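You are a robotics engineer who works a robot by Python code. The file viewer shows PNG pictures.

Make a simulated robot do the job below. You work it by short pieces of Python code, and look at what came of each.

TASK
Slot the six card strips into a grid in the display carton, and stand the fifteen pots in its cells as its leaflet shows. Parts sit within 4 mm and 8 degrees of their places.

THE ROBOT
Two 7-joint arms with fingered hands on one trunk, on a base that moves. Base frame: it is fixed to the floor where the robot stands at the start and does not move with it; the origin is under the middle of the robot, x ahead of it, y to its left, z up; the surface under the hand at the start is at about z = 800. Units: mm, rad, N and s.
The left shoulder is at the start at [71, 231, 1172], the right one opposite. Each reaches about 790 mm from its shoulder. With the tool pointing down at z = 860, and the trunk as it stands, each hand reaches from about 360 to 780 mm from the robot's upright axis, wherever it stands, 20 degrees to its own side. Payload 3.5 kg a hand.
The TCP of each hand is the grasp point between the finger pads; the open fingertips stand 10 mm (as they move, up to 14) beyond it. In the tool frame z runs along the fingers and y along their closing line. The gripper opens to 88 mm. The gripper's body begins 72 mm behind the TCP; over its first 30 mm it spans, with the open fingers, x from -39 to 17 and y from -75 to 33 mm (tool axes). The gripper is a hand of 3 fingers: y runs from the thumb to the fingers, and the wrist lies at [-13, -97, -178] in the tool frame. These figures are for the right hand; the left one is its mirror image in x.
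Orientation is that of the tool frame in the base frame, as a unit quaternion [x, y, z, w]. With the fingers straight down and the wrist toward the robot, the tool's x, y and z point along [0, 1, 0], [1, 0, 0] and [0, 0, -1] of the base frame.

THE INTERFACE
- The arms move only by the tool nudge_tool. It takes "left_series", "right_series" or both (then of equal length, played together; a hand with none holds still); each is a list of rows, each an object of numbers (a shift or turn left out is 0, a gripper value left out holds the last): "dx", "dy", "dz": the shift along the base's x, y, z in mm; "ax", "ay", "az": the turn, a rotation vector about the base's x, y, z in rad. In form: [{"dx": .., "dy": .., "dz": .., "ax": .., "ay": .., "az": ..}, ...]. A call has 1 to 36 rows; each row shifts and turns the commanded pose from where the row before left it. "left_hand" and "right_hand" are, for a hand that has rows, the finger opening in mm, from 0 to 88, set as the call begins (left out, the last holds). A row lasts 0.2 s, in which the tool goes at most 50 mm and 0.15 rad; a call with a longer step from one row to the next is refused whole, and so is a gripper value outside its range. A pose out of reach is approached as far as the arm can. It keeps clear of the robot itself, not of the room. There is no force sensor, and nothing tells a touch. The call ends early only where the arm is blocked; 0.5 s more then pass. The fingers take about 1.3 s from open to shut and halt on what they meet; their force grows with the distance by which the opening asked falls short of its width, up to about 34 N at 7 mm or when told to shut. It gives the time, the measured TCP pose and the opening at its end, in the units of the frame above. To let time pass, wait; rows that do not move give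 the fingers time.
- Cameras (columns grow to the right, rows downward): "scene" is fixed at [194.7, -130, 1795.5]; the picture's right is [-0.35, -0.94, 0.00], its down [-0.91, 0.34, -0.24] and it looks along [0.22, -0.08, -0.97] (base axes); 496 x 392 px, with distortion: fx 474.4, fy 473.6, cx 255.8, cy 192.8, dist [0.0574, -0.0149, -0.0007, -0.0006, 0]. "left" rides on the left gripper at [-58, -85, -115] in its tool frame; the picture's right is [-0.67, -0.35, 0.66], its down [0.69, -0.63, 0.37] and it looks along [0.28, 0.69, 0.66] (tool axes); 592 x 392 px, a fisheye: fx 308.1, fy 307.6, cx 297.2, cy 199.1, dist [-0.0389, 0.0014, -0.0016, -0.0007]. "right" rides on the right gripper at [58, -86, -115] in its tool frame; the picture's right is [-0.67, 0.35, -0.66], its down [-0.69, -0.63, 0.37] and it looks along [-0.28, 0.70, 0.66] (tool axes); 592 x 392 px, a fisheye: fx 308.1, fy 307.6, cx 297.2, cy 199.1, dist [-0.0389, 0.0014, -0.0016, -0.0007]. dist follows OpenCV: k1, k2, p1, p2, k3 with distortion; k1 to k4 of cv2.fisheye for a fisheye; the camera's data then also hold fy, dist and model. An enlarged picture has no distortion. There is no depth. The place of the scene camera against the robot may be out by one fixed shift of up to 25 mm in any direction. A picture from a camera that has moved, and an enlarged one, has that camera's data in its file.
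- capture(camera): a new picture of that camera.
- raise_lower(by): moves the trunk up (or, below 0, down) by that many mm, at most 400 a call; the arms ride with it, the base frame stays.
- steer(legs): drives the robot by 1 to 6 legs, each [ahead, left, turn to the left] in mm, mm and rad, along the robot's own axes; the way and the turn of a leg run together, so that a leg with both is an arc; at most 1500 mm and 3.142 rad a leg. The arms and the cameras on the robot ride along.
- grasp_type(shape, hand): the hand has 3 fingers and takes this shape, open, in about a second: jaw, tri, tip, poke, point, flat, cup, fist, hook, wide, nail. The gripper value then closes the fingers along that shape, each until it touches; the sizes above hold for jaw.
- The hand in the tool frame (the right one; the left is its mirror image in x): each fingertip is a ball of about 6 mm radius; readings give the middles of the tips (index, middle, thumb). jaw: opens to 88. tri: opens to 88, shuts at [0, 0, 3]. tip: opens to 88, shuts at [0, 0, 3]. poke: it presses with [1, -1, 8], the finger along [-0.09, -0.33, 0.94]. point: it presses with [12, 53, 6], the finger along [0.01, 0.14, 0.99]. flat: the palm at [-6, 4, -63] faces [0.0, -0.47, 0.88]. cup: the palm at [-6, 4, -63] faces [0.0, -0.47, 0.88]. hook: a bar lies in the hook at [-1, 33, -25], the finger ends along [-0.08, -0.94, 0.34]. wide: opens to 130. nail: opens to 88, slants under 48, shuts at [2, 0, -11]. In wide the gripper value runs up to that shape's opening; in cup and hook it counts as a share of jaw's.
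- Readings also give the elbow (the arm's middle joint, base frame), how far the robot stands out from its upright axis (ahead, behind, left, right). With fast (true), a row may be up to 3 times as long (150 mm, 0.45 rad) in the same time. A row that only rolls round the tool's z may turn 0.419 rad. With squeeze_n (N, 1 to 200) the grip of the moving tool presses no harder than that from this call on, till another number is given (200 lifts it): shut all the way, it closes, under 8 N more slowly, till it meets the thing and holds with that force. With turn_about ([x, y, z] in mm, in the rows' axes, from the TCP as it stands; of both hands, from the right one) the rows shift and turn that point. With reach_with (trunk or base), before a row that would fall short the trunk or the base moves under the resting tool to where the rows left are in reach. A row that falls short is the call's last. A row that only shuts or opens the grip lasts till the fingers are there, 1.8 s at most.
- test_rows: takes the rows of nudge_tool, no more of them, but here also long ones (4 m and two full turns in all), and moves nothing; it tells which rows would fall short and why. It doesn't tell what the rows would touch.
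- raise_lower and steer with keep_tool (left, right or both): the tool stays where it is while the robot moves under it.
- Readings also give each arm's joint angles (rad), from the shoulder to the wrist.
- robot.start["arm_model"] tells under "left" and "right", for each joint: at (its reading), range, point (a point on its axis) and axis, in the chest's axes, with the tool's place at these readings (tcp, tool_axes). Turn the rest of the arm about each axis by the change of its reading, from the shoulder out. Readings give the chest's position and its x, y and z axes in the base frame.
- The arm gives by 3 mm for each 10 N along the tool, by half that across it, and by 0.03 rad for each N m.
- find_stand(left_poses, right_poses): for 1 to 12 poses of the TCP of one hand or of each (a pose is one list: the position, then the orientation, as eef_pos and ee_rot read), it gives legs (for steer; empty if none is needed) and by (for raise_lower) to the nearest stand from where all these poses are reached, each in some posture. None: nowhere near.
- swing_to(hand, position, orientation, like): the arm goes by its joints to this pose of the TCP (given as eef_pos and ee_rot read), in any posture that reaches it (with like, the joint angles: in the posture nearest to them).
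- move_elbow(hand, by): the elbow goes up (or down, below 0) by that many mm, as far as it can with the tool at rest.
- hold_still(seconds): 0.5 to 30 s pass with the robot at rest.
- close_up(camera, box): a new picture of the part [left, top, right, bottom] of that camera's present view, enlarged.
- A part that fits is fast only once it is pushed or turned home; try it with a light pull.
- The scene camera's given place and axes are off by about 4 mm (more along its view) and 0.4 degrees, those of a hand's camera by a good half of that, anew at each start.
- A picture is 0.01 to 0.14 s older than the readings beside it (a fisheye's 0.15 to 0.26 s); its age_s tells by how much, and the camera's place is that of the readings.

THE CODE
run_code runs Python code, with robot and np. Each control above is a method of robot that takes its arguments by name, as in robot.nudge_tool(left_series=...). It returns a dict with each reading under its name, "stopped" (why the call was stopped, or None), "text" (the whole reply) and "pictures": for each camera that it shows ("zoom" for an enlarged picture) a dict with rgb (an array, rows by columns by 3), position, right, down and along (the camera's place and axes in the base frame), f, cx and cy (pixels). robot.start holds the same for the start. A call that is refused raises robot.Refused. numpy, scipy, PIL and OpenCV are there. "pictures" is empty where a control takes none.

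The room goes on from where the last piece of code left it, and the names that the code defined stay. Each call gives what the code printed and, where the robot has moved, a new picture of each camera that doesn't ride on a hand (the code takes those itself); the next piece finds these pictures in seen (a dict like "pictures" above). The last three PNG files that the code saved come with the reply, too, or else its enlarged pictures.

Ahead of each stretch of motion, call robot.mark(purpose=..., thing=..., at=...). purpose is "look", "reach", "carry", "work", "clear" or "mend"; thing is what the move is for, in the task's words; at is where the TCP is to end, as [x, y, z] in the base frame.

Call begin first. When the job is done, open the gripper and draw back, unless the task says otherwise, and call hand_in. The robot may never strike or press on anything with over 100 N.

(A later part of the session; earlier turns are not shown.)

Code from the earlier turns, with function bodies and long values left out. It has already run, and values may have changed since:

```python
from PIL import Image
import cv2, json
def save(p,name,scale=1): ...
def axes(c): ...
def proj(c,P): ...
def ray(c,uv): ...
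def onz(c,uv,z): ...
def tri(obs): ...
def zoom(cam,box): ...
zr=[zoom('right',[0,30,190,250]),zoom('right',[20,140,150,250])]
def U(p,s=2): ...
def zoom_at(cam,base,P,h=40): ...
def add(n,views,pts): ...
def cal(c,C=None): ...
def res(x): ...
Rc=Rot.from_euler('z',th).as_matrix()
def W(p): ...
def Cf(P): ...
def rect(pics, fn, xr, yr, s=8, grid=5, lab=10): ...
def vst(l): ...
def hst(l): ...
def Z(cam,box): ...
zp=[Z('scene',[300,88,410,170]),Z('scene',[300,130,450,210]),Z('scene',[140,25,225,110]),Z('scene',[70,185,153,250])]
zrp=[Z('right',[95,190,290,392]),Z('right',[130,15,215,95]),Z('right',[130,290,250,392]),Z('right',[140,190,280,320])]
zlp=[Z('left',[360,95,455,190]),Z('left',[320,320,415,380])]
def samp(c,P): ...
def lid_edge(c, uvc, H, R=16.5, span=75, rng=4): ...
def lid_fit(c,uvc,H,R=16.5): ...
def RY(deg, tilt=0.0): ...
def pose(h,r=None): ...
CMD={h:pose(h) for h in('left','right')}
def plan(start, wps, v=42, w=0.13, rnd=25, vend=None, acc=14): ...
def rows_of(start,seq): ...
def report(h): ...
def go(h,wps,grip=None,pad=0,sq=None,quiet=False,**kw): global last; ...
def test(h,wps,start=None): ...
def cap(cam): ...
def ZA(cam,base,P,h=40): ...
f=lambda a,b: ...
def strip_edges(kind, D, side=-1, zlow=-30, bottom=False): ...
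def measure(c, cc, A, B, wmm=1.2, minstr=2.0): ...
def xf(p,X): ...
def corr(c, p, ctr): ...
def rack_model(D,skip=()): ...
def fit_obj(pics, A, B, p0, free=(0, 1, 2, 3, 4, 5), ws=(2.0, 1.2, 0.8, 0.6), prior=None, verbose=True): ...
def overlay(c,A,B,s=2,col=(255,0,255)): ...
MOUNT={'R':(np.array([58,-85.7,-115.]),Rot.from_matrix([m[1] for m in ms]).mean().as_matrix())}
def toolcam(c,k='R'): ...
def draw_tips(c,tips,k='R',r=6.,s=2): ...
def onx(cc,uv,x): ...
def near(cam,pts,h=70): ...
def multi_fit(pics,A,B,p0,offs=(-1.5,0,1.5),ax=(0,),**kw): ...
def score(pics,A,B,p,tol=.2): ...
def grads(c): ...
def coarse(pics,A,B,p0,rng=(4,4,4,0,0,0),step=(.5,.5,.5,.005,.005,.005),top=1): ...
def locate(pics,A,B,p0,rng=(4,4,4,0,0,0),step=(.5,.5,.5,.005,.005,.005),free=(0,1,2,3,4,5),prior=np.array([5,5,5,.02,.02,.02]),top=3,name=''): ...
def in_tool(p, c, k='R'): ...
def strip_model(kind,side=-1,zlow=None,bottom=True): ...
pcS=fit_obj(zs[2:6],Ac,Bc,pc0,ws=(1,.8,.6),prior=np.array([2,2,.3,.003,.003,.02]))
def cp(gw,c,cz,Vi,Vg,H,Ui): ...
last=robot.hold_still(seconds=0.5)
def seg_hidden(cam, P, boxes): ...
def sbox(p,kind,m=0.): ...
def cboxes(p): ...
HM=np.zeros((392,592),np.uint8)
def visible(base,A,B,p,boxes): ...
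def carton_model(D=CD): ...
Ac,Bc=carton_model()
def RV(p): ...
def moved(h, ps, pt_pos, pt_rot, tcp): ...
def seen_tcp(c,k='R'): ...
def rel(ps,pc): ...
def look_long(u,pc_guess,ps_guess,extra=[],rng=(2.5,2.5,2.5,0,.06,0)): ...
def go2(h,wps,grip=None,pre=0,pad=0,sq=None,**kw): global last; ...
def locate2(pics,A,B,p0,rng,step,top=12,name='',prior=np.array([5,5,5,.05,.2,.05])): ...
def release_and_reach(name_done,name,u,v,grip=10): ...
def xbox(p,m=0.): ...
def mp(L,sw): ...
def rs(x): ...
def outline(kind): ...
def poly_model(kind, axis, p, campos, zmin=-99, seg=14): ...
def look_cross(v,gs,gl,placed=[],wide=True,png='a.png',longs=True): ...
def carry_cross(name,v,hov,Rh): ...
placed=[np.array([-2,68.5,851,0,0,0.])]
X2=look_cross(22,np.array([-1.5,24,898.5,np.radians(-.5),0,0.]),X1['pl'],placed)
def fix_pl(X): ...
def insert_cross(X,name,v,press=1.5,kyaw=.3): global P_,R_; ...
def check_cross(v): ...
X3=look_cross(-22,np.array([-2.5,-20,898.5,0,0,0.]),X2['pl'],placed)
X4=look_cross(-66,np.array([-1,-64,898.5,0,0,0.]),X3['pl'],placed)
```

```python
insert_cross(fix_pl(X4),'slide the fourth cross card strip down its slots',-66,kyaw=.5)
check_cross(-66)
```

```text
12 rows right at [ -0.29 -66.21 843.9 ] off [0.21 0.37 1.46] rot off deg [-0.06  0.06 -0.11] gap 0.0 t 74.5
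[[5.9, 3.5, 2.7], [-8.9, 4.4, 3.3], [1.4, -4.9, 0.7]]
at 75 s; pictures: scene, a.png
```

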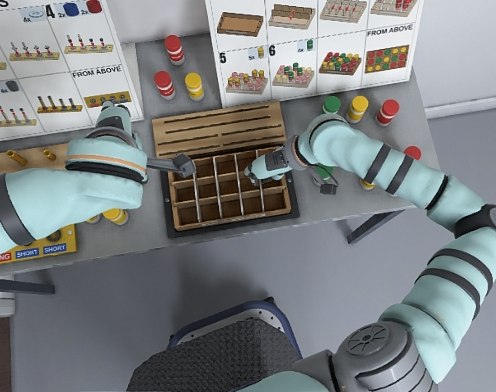

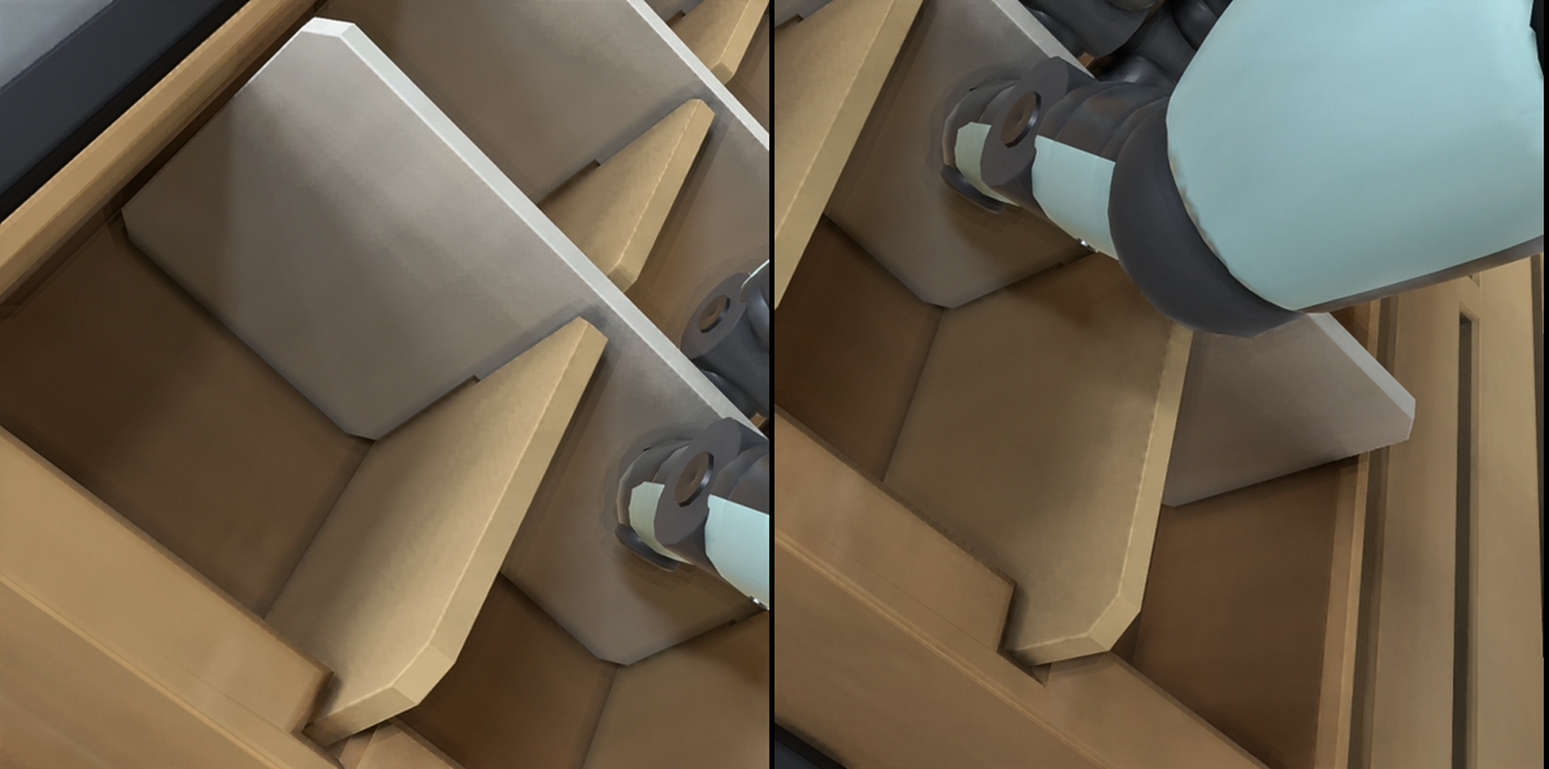

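```python
POT={'g1':(-4.4,-197.1),'r1':(72.9,-209),'g2':(132.8,-241.1),'y1':(123.2,-297.5),'r2':(104.3,-358.1),'r3':(44.5,-276.9),'y2':(-30.2,-294),'r4':(-3.0,-377.4),'g3':(-54,-346.6),'g4':(-54.6,-397.5),
     'r5':(247.5,100),'y3':(233.3,37.2),'r6':(327.6,68),'y4':(-18.3,233),'y5':(-4.9,289.8)}
def unwrap(c,uv,r=16.):
    cam=Cf(cal(c)['position']); a0=np.arctan2(cam[1]-uv[1],cam[0]-uv[0])
    return rect(c,lambda a,b:(uv[0]+r*np.cos(a0+a/r),uv[1]+r*np.sin(a0+a/r),b),(-22,22),(880,792),8,5,10)
save(hst([unwrap(zrp[3],POT['r1']),unwrap(zp[0],POT['r1']),unwrap(zlp[0],POT['r5']),unwrap(zr[1],POT['g1'])]),'a.png')
def clear(c,yaw,others,hand='right',op=46):
    a=np.radians(yaw); ey=np.array([np.cos(a),np.sin(a)]); ex=np.array([-np.sin(a),np.cos(a)]); best=99
    for lat,sg in((7,1),(-7,1),(2*(1 if hand=='right' else -1),-1)):
        for y,r in((op/2+6,6.2),(op/2+10,7)):
            p=np.array(c)+ex*lat+ey*sg*y
            for o in others: best=min(best,np.linalg.norm(p-o)-16.5-r)
    return best
left=dict(POT)
for k in ('r1','r3','r2','r4','r5','r6','y1','y2','y3','y4','y5','g1','g2','g3','g4'):
    c=left.pop(k); print(k,[(y,round(clear(c,y,list(left.values())))) for y in ((0,20,30,45,60,75,90) if c[1]<0 else (0,-20,-30,-45,-60,-90))])
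def T(c,yaw,z,hand='right'):
    a=np.radians(yaw); ey=np.array([np.cos(a),np.sin(a)]); ex=np.array([-np.sin(a),np.cos(a)])
    p=np.array(c,float)+OFF[hand]+ex*(2. if hand=='right' else -2.)+ey*.2; return W([p[0],p[1],z])
OFF={'right':np.array([-3.5,-.8]),'left':np.array([-1.5,0.])}
wp=[]
for k,cell in (('r1',(-44,-88)),('r3',(-44,-44)),('r2',(0,-88)),('r4',(44,44)),('g4',(0,44))):
    wp+=[(T(POT[k],45,866),RY(45)),(T(cell,45,945),RY(45))]
print(test('right',wp))
```

```text
r1 [(0, 13), (20, 22), (30, 27), (45, 23), (60, 18), (75, 17), (90, 20)]
r3 [(0, 22), (20, 20), (30, 22), (45, 27), (60, 34), (75, 42), (90, 39)]
r2 [(0, 32), (20, 20), (30, 15), (45, 9), (60, 6), (75, 7), (90, 7)]
r4 [(0, 5), (20, -1), (30, -1), (45, 3), (60, 11), (75, 19), (90, 21)]
r5 [(0, 30), (-20, 30), (-30, 29), (-45, 24), (-60, 16), (-90, 7)]
r6 [(0, 46), (-20, 54), (-30, 59), (-45, 68), (-60, 76), (-90, 64)]
y1 [(0, 30), (20, 19), (30, 14), (45, 6), (60, 1), (75, 1), (90, 0)]
y2 [(0, 32), (20, 20), (30, 15), (45, 7), (60, 2), (75, 2), (90, 6)]
y3 [(0, 99), (-20, 99), (-30, 99), (-45, 99), (-60, 99), (-90, 99)]
y4 [(0, 29), (-20, 37), (-30, 33), (-45, 24), (-60, 16), (-90, 3)]
y5 [(0, 99), (-20, 99), (-30, 99), (-45, 99), (-60, 99), (-90, 99)]
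g1 [(0, 87), (20, 91), (30, 95), (45, 99), (60, 99), (75, 99), (90, 99)]
g2 [(0, 99), (20, 99), (30, 99), (45, 99), (60, 99), (75, 99), (90, 99)]
g3 [(0, 30), (20, 28), (30, 23), (45, 14), (60, 6), (75, -2), (90, -6)]
g4 [(0, 99), (20, 99), (30, 99), (45, 99), (60, 99), (75, 99), (90, 99)]
every row is in reach
right fingertips at the last pose, as now bent (base frame): [[450.0, -99.0, 942.0], [458.0, -110.0, 942.0], [445.0, -107.0, 944.0]]
at 75 s; pictures: scene, a.png
```

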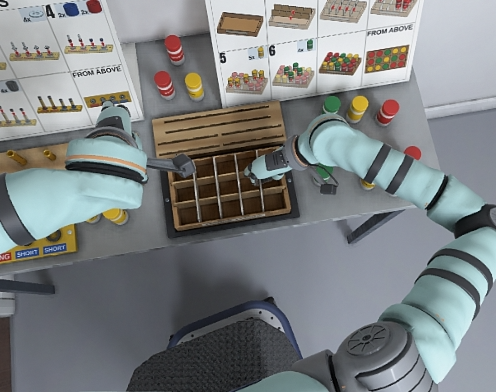

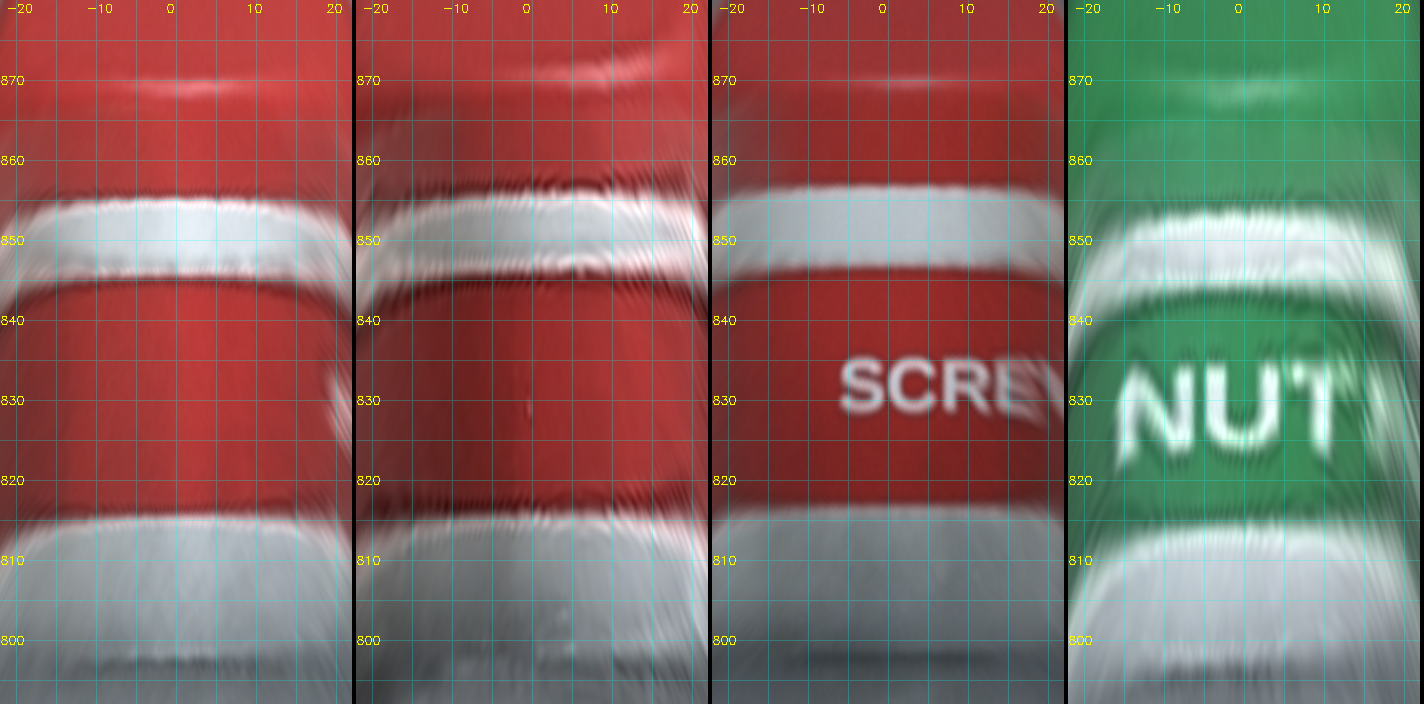

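```python
robot.mark(purpose='clear',thing='fourth cross card strip',at=list(CMD['right'][0]+[0,0,40]))
go2('right',[],grip=12,pad=1)
robot.mark(purpose='reach',thing='first red pot',at=list(T(POT['r1'],45,866.5)))
c=Cf(CMD['right'][0]); Rn=CMD['right'][1]
go2('right',[(W([c[0],c[1],865]),Rn,18),(W([c[0],c[1],900]),Rn,30),(T(POT['r1'],45,908),RY(45),42),(T(POT['r1'],45,886),RY(45),16),(T(POT['r1'],45,866.5),RY(45),10)],grip=46,rnd=15,pad=2,acc=10,w=.14)
print(last['right_fingertips'],last['right_elbow'])
Rp=cap('right'); zz=ZA('right',Rp,W([*POT['r1'],850]),85); save(zz,'a.png',2)
S=cap('scene'); gz=[ZA('scene',S,W([0,55,845]),41),ZA('scene',S,W([0,-55,845]),41)]
f=lambda a,b:(b,a,850.6)
save(rect(gz,f,(130,-130),(80,-80),5,5,20),'b.png')
```

```text
1 rows right at [  0.56 -65.84 843.2 ] off [1.06 0.74 0.76] rot off deg [-0.09  0.28  0.04] gap 11.8 t 75.8
15 rows right at [  70.16 -203.89  879.7 ] off [ 2.03  4.36 13.2 ] rot off deg [ 0.95 -1.61  0.1 ] gap 45.2 t 79.2
[[5.7, 28.7, 2.9], [-8.3, 26.6, 2.2], [-0.1, -30.3, 3.0]] [134.8, -531.9, 1116.9]
at 79 s; pictures: scene, a.png, b.png
```

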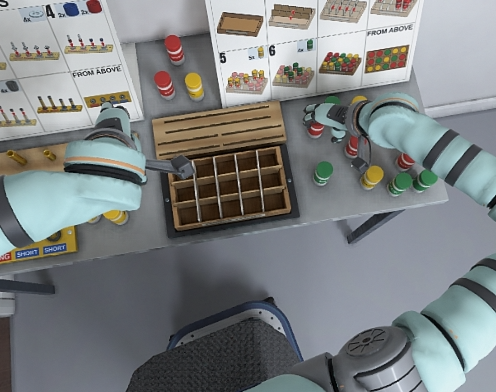

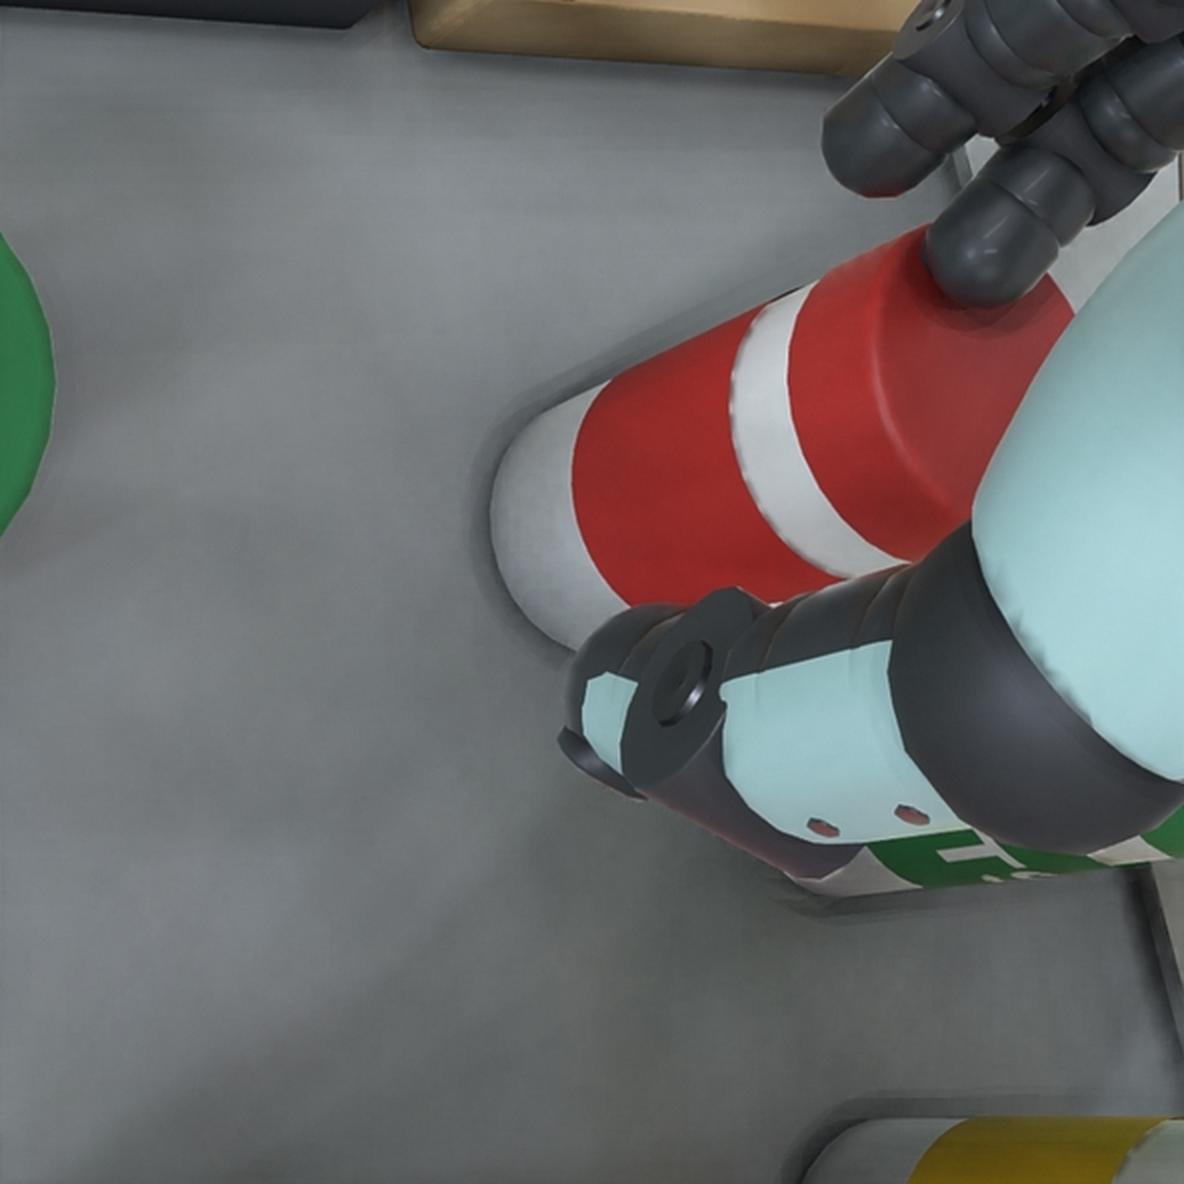

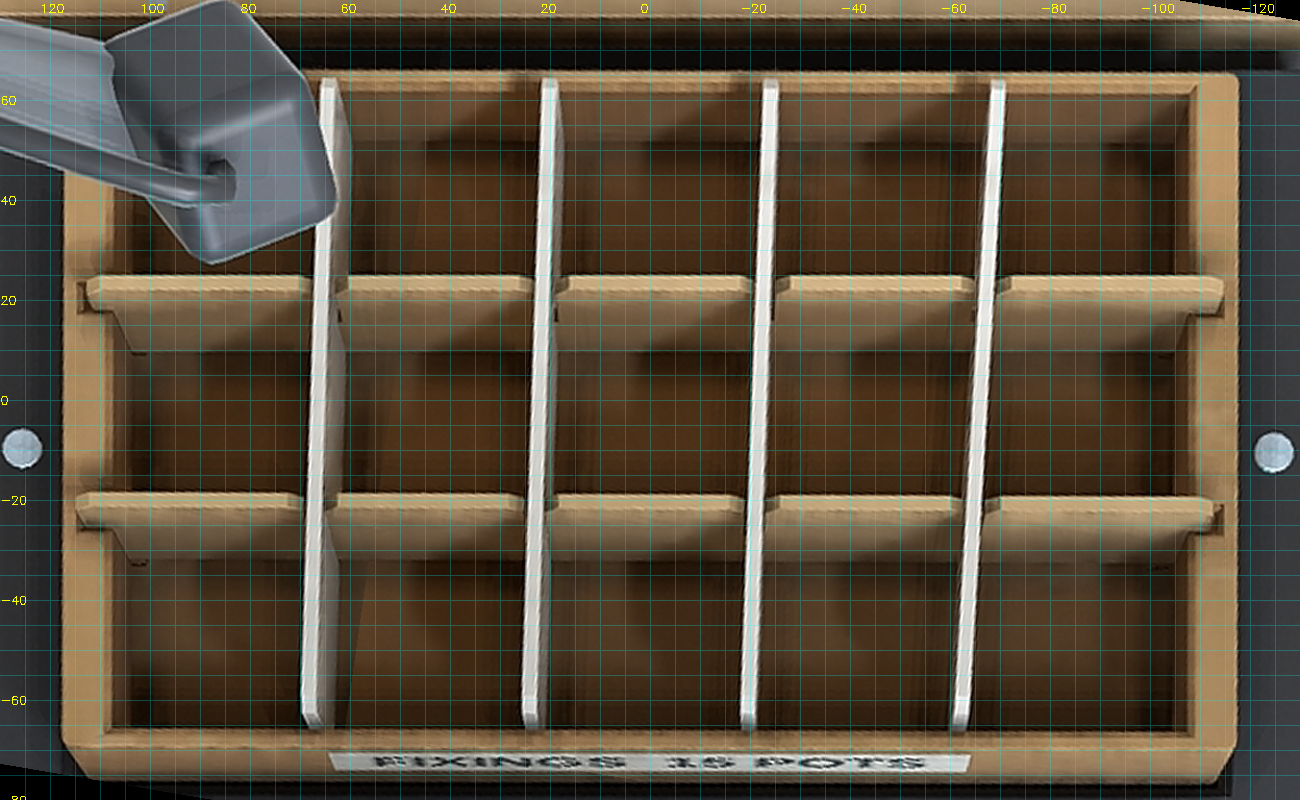

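```python
print(last['text'])
z=ZA('scene',S,W([80,-220,850]),41); save(z,'a.png',2)
f=lambda a,b:(b,a,870.)
z2=Z('scene',[290,80,450,205])
save(rect([z2,z],f,(-150,-430),(180,-90),3.5,10,50),'b.png')
save(Rp,'c.png',2)
```

```text
clock: 79.2
left_eef_pos: [465.1, -30.9, 1138.8]
left_ee_rot: [0.707, 0.707, 0.001, 0.0]
left_finger_gap: 87.7
left_shape: jaw
left_fingertips: [[-5.4, 49.1, 2.5], [8.6, 50.7, 2.5], [0.2, -50.4, 1.8]]
left_joint angles: [2.271, 0.702, -1.52, 1.778, 2.021, -1.669, 2.087]
left_elbow: [318.2, 264.0, 1344.4]
right_eef_pos: [474.6, -364.6, 879.7]
right_ee_rot: [0.47, 0.883, 0.012, 0.011]
right_finger_gap: 45.2
right_shape: jaw
right_fingertips: [[5.7, 28.7, 2.9], [-8.3, 26.6, 2.2], [-0.1, -30.3, 3.0]]
right_joint angles: [0.452, 1.499, -0.532, 1.864, 1.765, -0.801, 0.017]
right_elbow: [134.8, -531.9, 1116.9]
right joints allow a turn about the tool's z of: [1.745, -4.189]
trunk travel left (down, up): [-225.0, 230.0]
robot x, y, heading: [0.2, 2.2, 0.004]
stands out: [530.0, 230.0, 318.0, 594.0]
chest position: [11.1, 0.3, 1147.3]
chest axes: [[0.9902, -0.0001, -0.1398], [0.0, 1.0, -0.0007], [0.1398, 0.0007, 0.9902]]
at 79 s; pictures: a.png, b.png, c.png
```

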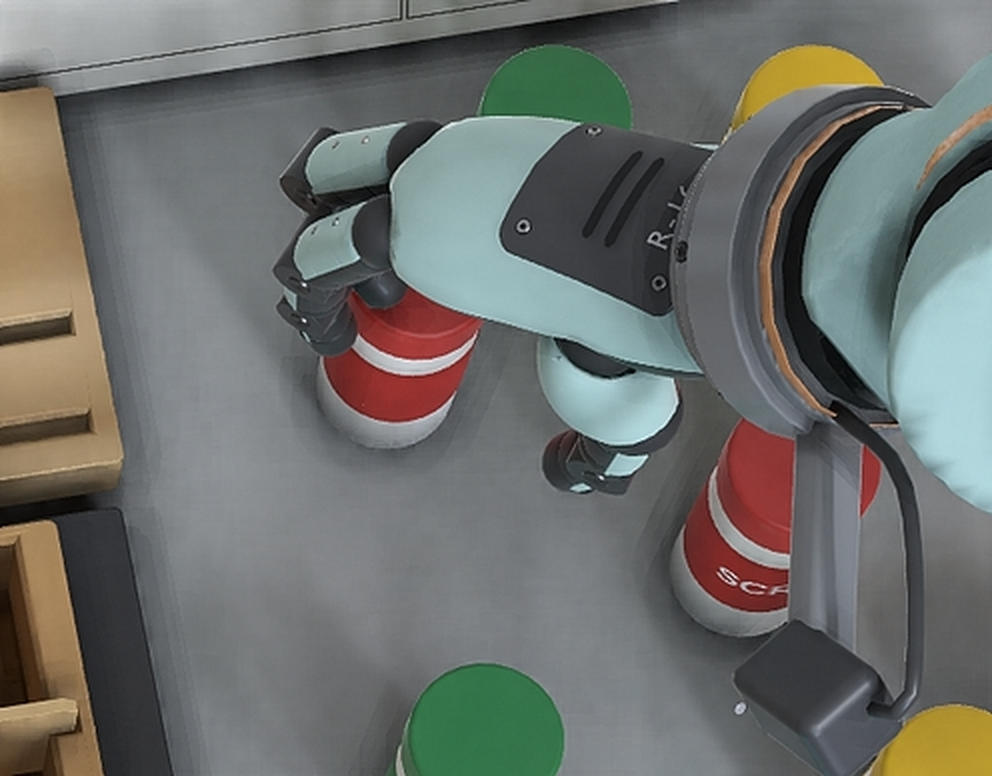

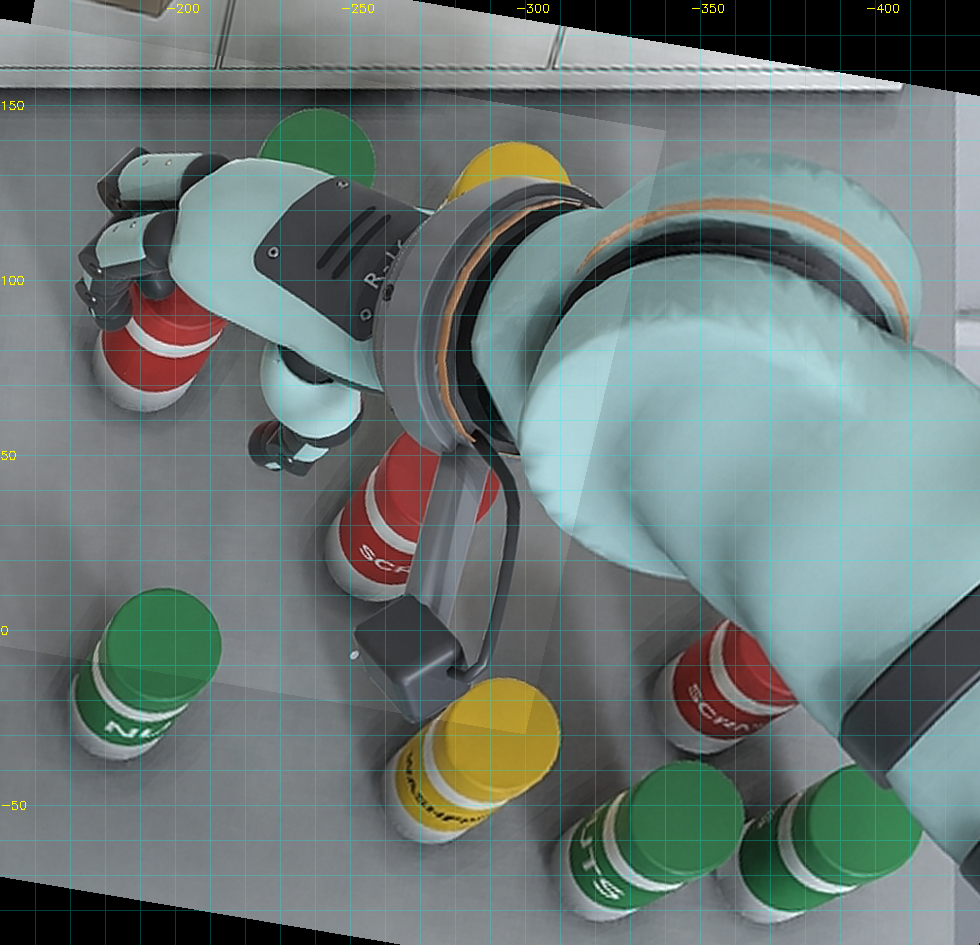

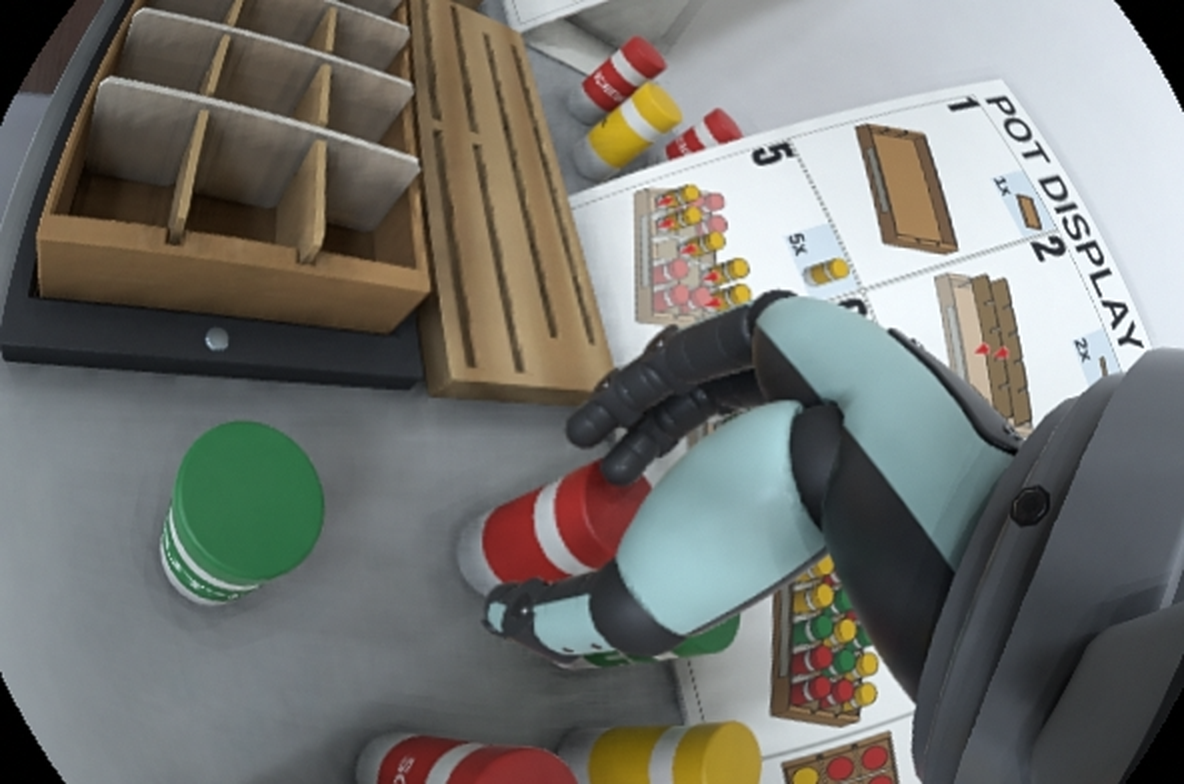

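```python
import os,glob
fs=sorted(glob.glob('*scene*.png'),key=os.path.getmtime); print(fs[-12:])
st=(W(c),Rn)
seq=plan(st,[(W([c[0],c[1],865]),Rn,18),(W([c[0],c[1],900]),Rn,30),(T(POT['r1'],45,908),RY(45),42),(T(POT['r1'],45,886),RY(45),16),(T(POT['r1'],45,866.5),RY(45),10)],rnd=15,acc=10,w=.14)
print(c)
for p,R in seq: print(Cf(p),np.degrees((R*RY(0).inv()).as_rotvec())@Rc)
ims=[np.array(Image.open(f).convert('RGB'))[85:200,280:400] for f in fs[-10:]]
save(vst([hst(ims[:5]),hst(ims[5:])]),'a.png',2.5)
```

```text
['scene0.png']
[ -0.5  -66.58 842.44]
[ -0.5  -66.58 852.92] [ 6.5  -7.57 87.92]
[ -0.5  -66.58 870.53] [ 6.5  -7.57 87.92]
[  0.37 -68.38 895.28] [ 6.42 -7.47 87.38]
[ 10.18 -88.62 901.24] [ 5.45 -6.34 81.26]
[  22.17 -113.38  902.64] [ 4.28 -4.98 73.77]
[  34.27 -138.35  904.05] [ 3.13 -3.64 66.21]
[  46.33 -163.25  905.46] [ 1.99 -2.32 58.66]
[  56.62 -184.49  906.66] [ 1.05 -1.22 52.21]
[  64.12 -199.98  907.48] [ 0.36 -0.42 47.51]
[  68.   -207.98  897.4 ] [ 0.01 -0.01 45.08]
[  68.13 -208.24  884.59] [ 0. -0. 45.]
[  68.13 -208.24  874.92] [ 0. -0. 45.]
[  68.13 -208.24  866.5 ] [ 0. -0. 45.]
Traceback (most recent call last):
  File "code59", line 9, in <module>
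    save(vst([hst(ims[:5]),hst(ims[5:])]),'a.png',2.5)
                           ~~~^^^^^^^^^
  File "code10", line 28, in hst
    h=max(i.shape[0] for i in l); return np.hstack([np.pad(i,((0,h-i.shape[0]),(0,4),(0,0))) for i in l])
ValueError: max() iterable argument is empty
at 79 s; pictures: none, as the robot has not moved
```

```python
fs=sorted(glob.glob('*.png'),key=os.path.getmtime); print(len(fs),fs[-25:])
b=X4['b']; print(proj(cal(b),W([[73,-209,870],[100,-203,870]])))
Lc=cap('left'); zz=ZA('left',Lc,W([80,-200,850]),50); save(zz,'a.png',1.5)
```

```text
21 ['scene0.png', 'L0.png', 'R0.png', 'z3.png', 'z4.png', 'z5.png', 'zr0.png', 'zr1.png', 'zl0.png', 'zr2.png', 'zr3.png', 'zr4.png', 'zl1.png', 'zl2.png', 'zl3.png', 'z0.png', 'z1.png', 'z2.png', 'a.png', 'b.png', 'c.png']
[[273.58 530.9 ]
 [309.6  525.17]]
at 79 s; pictures: a.png
```

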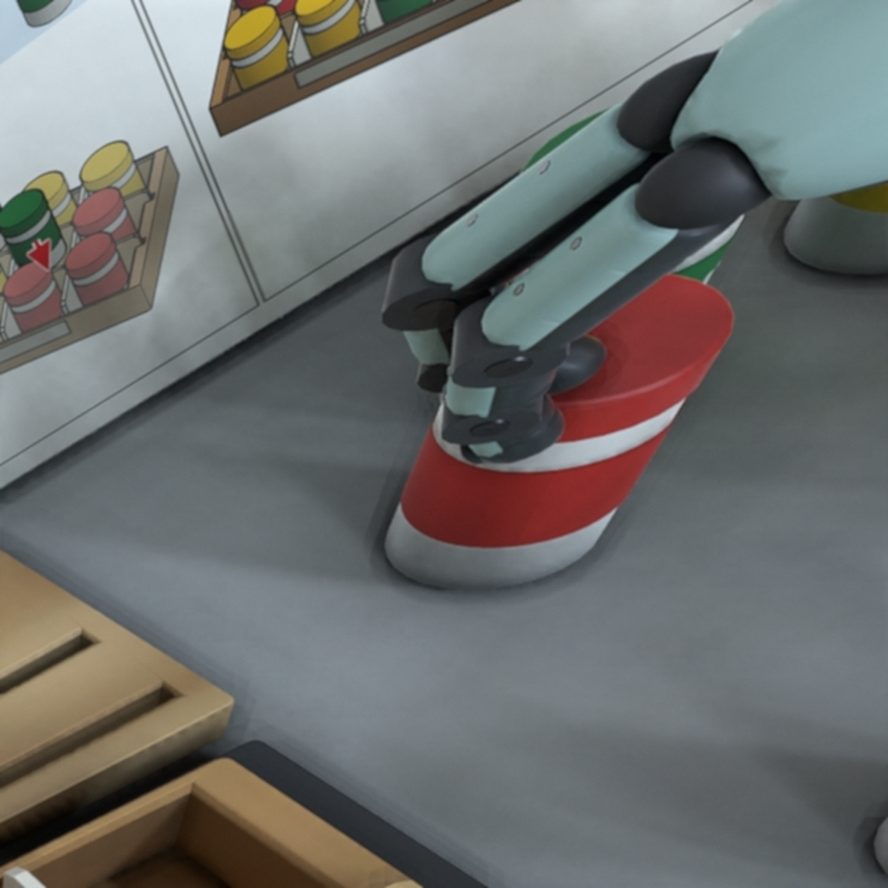

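```python
HMs={'strip':HM.copy()}
def mk(poly):
    m=np.zeros((392,592),np.uint8); cv2.fillPoly(m,[(np.array(poly)/2).astype(np.int32)],1); return m
HMs['open']=mk([(562,430),(598,372),(665,322),(770,283),(850,288),(1020,400),(1184,330),(1184,784),(900,784),(905,690),(828,560),(692,654),(570,672),(479,627),(487,581),(610,562),(616,530),(636,488),(598,483),(600,452)])
def pot_model(p,campos,zmin=-99,r=16.5):
    cam=RV(p).inv().apply(campos-p[:3]); a0=np.arctan2(cam[1],cam[0]); d=np.hypot(cam[0],cam[1]); half=np.arccos(r/d); A=[];B=[]
    def P(a,z,rr=r): return (rr*np.cos(a),rr*np.sin(a),z)
    q=a0+np.linspace(-half+.2,half-.2,11)
    for z in(-14,-24,-54,-69.5):
        if z>zmin:
            for a,b in zip(q[:-1],q[1:]): A.append(P(a,z));B.append(P(b,z))
    q=a0+np.linspace(half+.15,2*np.pi-half-.15,11)
    for a,b in zip(q[:-1],q[1:]): A.append(P(a,-.4,r-.25));B.append(P(b,-.4,r-.25))
    for a in(a0-half,a0+half):
        for z0,z1 in((-3,-13),(-15,-23),(-25,-34),(-34,-44),(-44,-53),(-55,-61),(-61,-68)):
            if z1>zmin: A.append(P(a,z0));B.append(P(a,z1))
    return np.array(A),np.array(B)
def cyl_hidden(cam,P,cyls):
    hid=np.zeros(len(P),bool); t=np.linspace(.02,.985,120)[None,:,None]; X=cam+(P-cam)[:,None,:]*t
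    for (u,v,ztop) in cyls: hid|=((np.hypot(X[...,0]-u,X[...,1]-v)<17.3)&(X[...,2]<ztop+1)&(X[...,2]>ztop-71)).any(1)
    return hid
def visible2(base,A,B,p,boxes,cyls,mask):
    cc=cal(base); cam=Cf(cc['position']); ok=np.ones(len(A),bool)
    for t in(.05,.5,.95):
        P=xf(p,A+t*(B-A)); ok&=~seg_hidden(cam,P,boxes)&~cyl_hidden(cam,P,cyls)
        if base['cam']!='S':
            uv=np.round(proj(cc,W(P))).astype(int); ins=(uv[:,0]>=0)&(uv[:,0]<592)&(uv[:,1]>=0)&(uv[:,1]<392)
            if base['cam']=='L': uv[:,0]=np.clip(594-uv[:,0],0,591)
            ok[ins]&=HMs[mask][uv[ins,1],uv[ins,0]]==0
    return A[ok],B[ok]
def fit_pot(b,g,cyls=[],boxes=[],mask='open',rng=(5,5,3,0,0,0),tilt=False,h=85):
    cam={'R':'right','L':'left'}[b['cam']]; g=np.array(g,float); cp=Cf(cal(b)['position'])
    zz=[ZA(cam,b,W(g[:3]-[0,0,30]),h)]
    pri=np.array([9,9,9,.06,.06,1e-4]) if tilt else np.array([9,9,9,.004,.004,1e-4])
    for it in range(2):
        a,b2=visible2(b,*pot_model(g,cp),g,boxes,cyls,mask)
        if it==0: g=locate(zz,a,b2,g,rng=rng,step=(.5,.5,.75,.025,.025,1),prior=pri,free=(0,1,2,3,4),top=4,name='pot')
        else: g=fit_obj(zz,a,b2,g,free=(0,1,2,3,4),ws=(.6,.5),prior=pri,verbose=False)
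    a,b2=visible2(b,*pot_model(g,cp),g,boxes,cyls,mask)
    print(' pot',g[:3],np.degrees(g[3:5]),'inl',score(zz,a,b2,g),'/',len(a))
    return g,overlay(zz[0],W(xf(g,a)),W(xf(g,b2)),s=1.3)
POT['r1']=(100.,-203.)
robot.mark(purpose='mend',thing='first red pot: lift the finger off its lid and go above it',at=list(T(POT['r1'],45,890)))
c=Cf(CMD['right'][0])
go2('right',[(W([c[0]+1.5,c[1]+3.5,880]),RY(45),12),(W([c[0]+1.5,c[1]+3.5,896]),RY(45),14),(T(POT['r1'],45,893),RY(45),16)],rnd=6,pad=3,acc=10)
print(last['right_joint angles'],last['right_elbow'])
b=cap('right'); pp,im=fit_pot(b,[*POT['r1'],871,0,0,0],rng=(8,8,3,0,0,0)); save(im,'a.png')
o,M=in_tool(pp,b); print('in tool',o)
```

```text
8 rows right at [  94.13 -200.9   894.  ] off [-1.09  1.35  1.  ] rot off deg [0.25 0.04 0.2 ] gap 46.6 t 80.9
[0.576, 1.45, -0.56, 1.785, 1.829, -0.937, 0.038] [155.1, -526.0, 1116.2]
pot fit [ 102.51 -203.76  868.19] deg [-0.15  0.35  0.  ] inliers 33
 pot [ 102.6  -203.7   868.07] [-0.21  0.37] inl 33 / 52
in tool [-8.24  4.97 25.47]
at 81 s; pictures: scene, a.png
```

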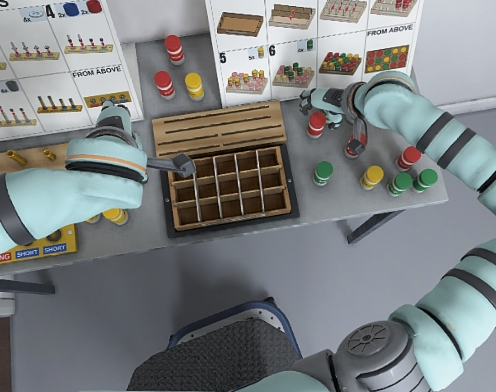

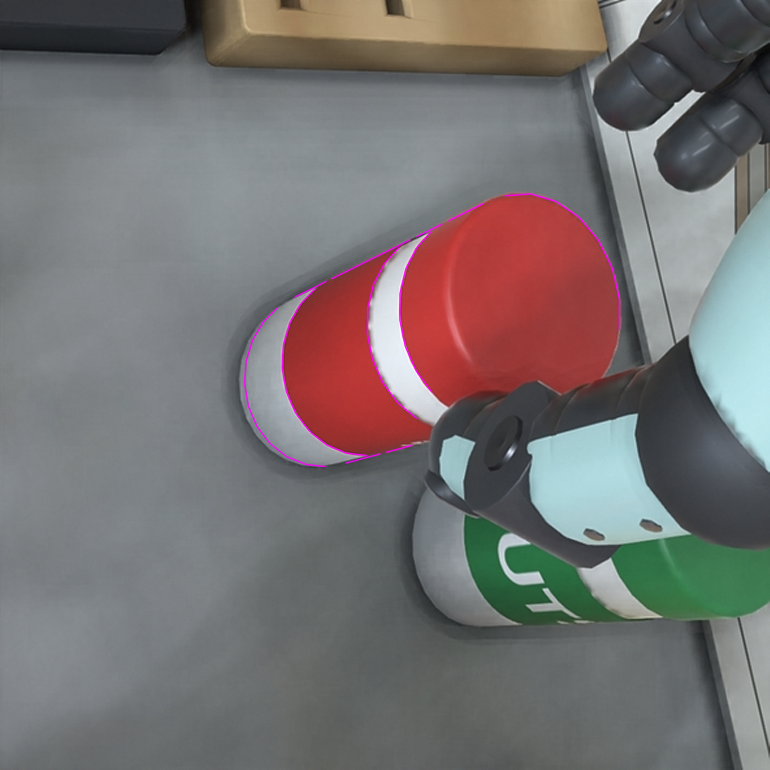

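```python
S=cap('scene'); z=ZA('scene',S,W([102,-203,850]),41)
print(lid_fit(z,(102,-203),869.5)); save(z,'b.png',1.5)
zz=ZA('right',b,W(pp[:3]-[0,0,30]),85); cp=Cf(cal(b)['position'])
a0=np.arctan2(cp[1]-pp[1],cp[0]-pp[0])
save(rect(zz,lambda a,b_:(pp[0]+16.5*np.cos(a0+a/16.5),pp[1]+16.5*np.sin(a0+a/16.5),b_+pp[2]),(-25,25),(5,-80),10,2,10),'a.png')
```

```text
(array([ 102.71, -204.93]), 31, np.float64(0.9930028434532139), np.float64(17.66706430004016))
at 81 s; pictures: b.png, a.png
```

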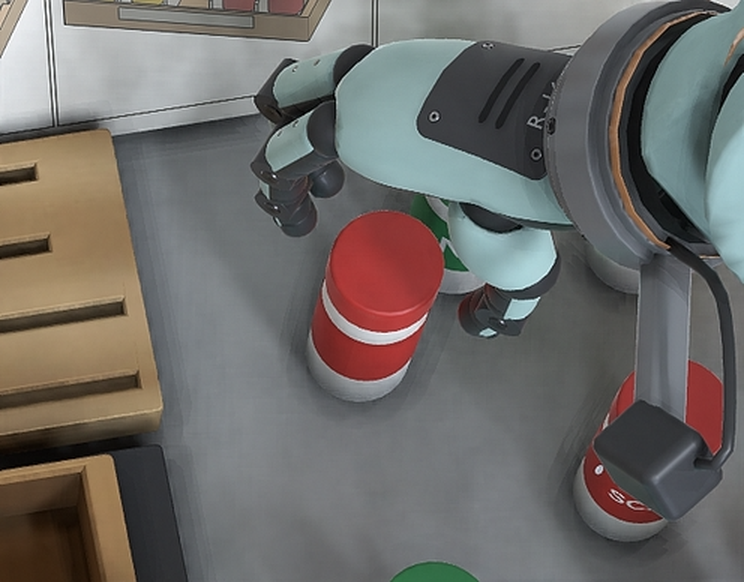

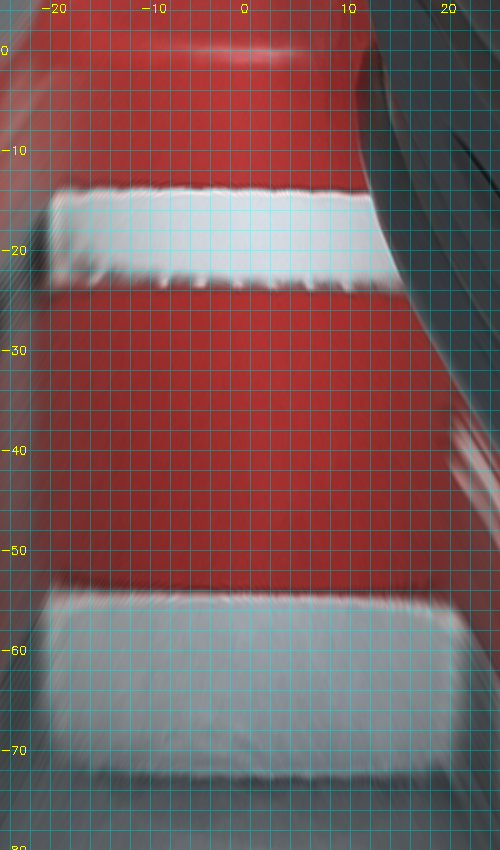

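```python
def pot_model(p,campos,zmin=-99,r=16.5):
    cam=RV(p).inv().apply(campos-p[:3]); a0=np.arctan2(cam[1],cam[0]); d=np.hypot(cam[0],cam[1]); half=np.arccos(r/d); A=[];B=[]
    def P(a,z,rr=r): return (rr*np.cos(a),rr*np.sin(a),z)
    q=a0+np.linspace(-half+.2,half-.2,11)
    for z in(-14,-23.5,-54.2,-72.):
        if z>zmin:
            for a,b in zip(q[:-1],q[1:]): A.append(P(a,z));B.append(P(b,z))
    q=a0+np.linspace(half+.15,2*np.pi-half-.15,11)
    for a,b in zip(q[:-1],q[1:]): A.append(P(a,-.4,r-.25));B.append(P(b,-.4,r-.25))
    for a in(a0-half,a0+half):
        for z0,z1 in((-3,-13),(-15,-23),(-25,-34),(-34,-44),(-44,-53),(-55,-62),(-62,-70)):
            if z1>zmin: A.append(P(a,z0));B.append(P(a,z1))
    return np.array(A),np.array(B)
WANT={'right':np.array([-3.5,1.0,-2.])}
def pot_in_tool(pp,b):
    k=b['cam']; cc=cal(b); Ac_=axes(cc); o=MOUNT[k][0]+(Ac_@(W(pp[:3])-cc['position']))@MOUNT[k][1]
    ax=(Ac_@Rc@RV(pp).apply([0,0,-1.]))@MOUNT[k][1]; return o,ax
def down_on_pot(h,o,z=866.):
    d=CMD[h][1].apply(np.r_[(o-WANT[h])[:2],0]); P=CMD[h][0]+d; Rn=CMD[h][1]
    print('shift',d@Rc)
    go2(h,[(np.r_[P[:2],884],Rn,8),(np.r_[P[:2],z],Rn,10)],rnd=2,pad=2,acc=8)
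robot.mark(purpose='reach',thing='first red pot',at=list(T((102.6,-204),45,866)))
down_on_pot('right',o)
b=cap('right'); pp,im=fit_pot(b,pp); save(im,'a.png'); print(pot_in_tool(pp,b),last['right_fingertips'],last['right_joint angles'])
```

```text
shift [ 6.16 -0.55  0.  ]
6 rows right at [ 102.37 -201.31  867.6 ] off [0.98 1.48 1.6 ] rot off deg [0.25 0.04 0.2 ] gap 46.6 t 82.2
pot fit [ 103.85 -201.85  869.31] deg [-0.21  0.43  0.  ] inliers 38
 pot [ 103.85 -201.87  869.31] [-0.21  0.43] inl 37 / 44
(array([-2.92,  0.48, -1.79]), array([-0.  , -0.01,  1.  ])) [[5.7, 28.7, 2.9], [-9.2, 28.7, 3.8], [-0.1, -30.3, 3.0]] [0.571, 1.382, -0.583, 1.724, 1.785, -0.918, -0.003]
at 82 s; pictures: scene, a.png
```

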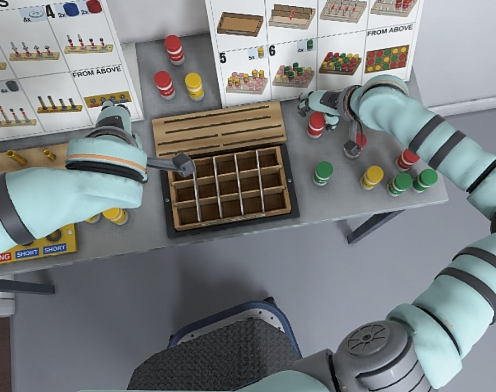

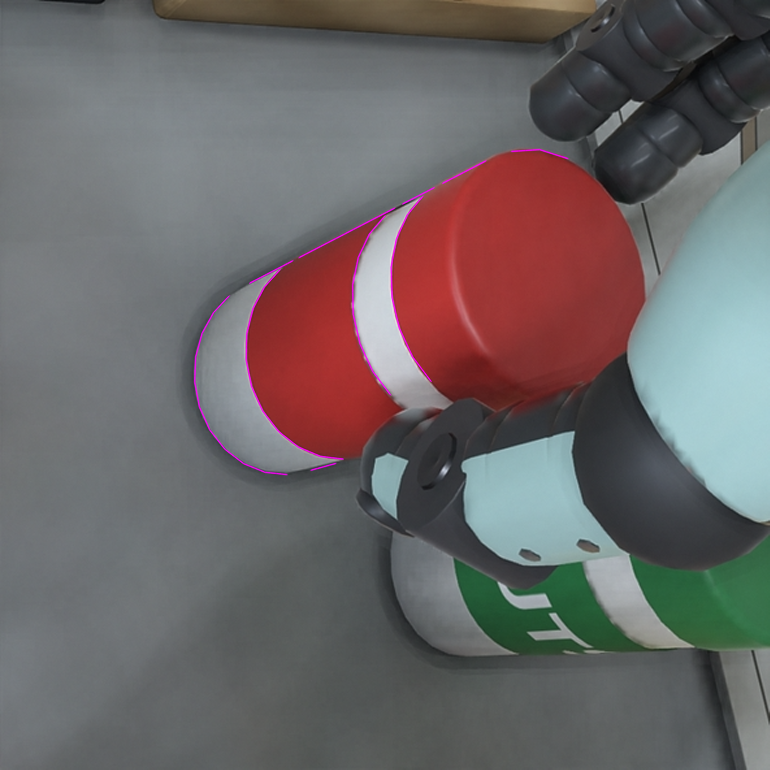

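```python
def measure_grid(init=None,cyls=[],show=True):
    S=cap('scene'); cam=Cf(cal(S)['position'])
    gz=[ZA('scene',S,W([0,62,840]),41),ZA('scene',S,W([0,-62,840]),41)]
    G={}
    pc=fit_obj(gz,*visible2(S,Ac,Bc,pcS,cboxes(pcS),cyls,None),np.array([.3,.8,838.5,0,0,np.radians(-.17)]),free=(0,1,5),ws=(1,.7,.5)); G['carton']=pc
    for nm,kind,ax,g in [('F','long',0,[-21.5,1.8,850.8,0,0,0]),('B','long',0,[22.5,-.6,850.8,0,0,0])]+[('X%d'%v,'w',1,[.3,v+.3,850.8,0,0,np.radians(-2.5)]) for v in(66,22,-22,-66)]:
        g=np.array(init[nm] if init else g,float); a,b_=visible2(S,*poly_model(kind,ax,g,cam,-4),g,[],cyls,None)
        G[nm]=locate(gz,a,b_,g,rng=(1.5,1.5,0,0,0,.03 if ax else .005),step=(.3,.3,1,1,1,.005),free=(0,1,5),name=nm)
    return G,gz
G,gz=measure_grid()
def cell(i,j,k=.6):
    # i: -1 front .. 1 back; j: 2 left .. -2 right ; returns the aim (carton frame of the scene camera)
    pc=G['carton']; nom=xf(pc,np.array([[44.*i,44.*j,0]]))[0][:2]
    def xv(v): p=G['X%d'%v]; return p[1]+np.tan(p[5])*(nom[0]-p[0])
    wl=xf(pc,np.array([[44.*i,109+1.5,0],[44.*i,-109-1.5,0]]))[:,1]
    e=[wl[0],xv(66),xv(22),xv(-22),xv(-66),wl[1]]; act=(e[2-j]+e[3-j])/2
    return np.array([nom[0],nom[1]+k*(act-nom[1])]),nom,act
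for i in(1,0,-1): print([tuple(np.round([cell(i,j)[0][0],cell(i,j)[0][1],cell(i,j)[2]-cell(i,j)[1][1]],1).tolist()) for j in(2,1,0,-1,-2)])
```

```text
fit [  0.11   0.03 838.5 ] deg [ 0.    0.   -0.21] n 33 med 0.033
F fit [-20.45   1.42 850.8 ] deg [ 0.    0.   -0.26] inliers 64
B fit [ 23.34  -0.92 850.8 ] deg [ 0.    0.   -0.02] inliers 67
X66 fit [  1.12  66.39 850.8 ] deg [ 0.    0.   -1.75] inliers 19
X22 fit [  0.96  22.16 850.8 ] deg [ 0.    0.   -1.85] inliers 40
X-22 fit [ -0.84 -21.89 850.8 ] deg [ 0.    0.   -2.07] inliers 40
X-66 fit [  0.49 -66.07 850.8 ] deg [ 0.    0.   -3.36] inliers 20
[(44.4, 87.8, -0.2), (44.3, 43.3, -1.0), (44.1, -0.9, -1.2), (44.0, -45.3, -1.9), (43.8, -89.0, -1.5)]
[(0.4, 88.3, 0.4), (0.3, 44.2, 0.3), (0.1, 0.1, 0.1), (-0.0, -44.0, -0.0), (-0.2, -88.1, -0.3)]
[(-43.6, 88.8, 1.0), (-43.7, 45.1, 1.5), (-43.9, 1.1, 1.4), (-44.0, -42.7, 1.9), (-44.2, -87.3, 0.9)]
at 82 s; pictures: 254_zoom.png, 255_zoom.png
```

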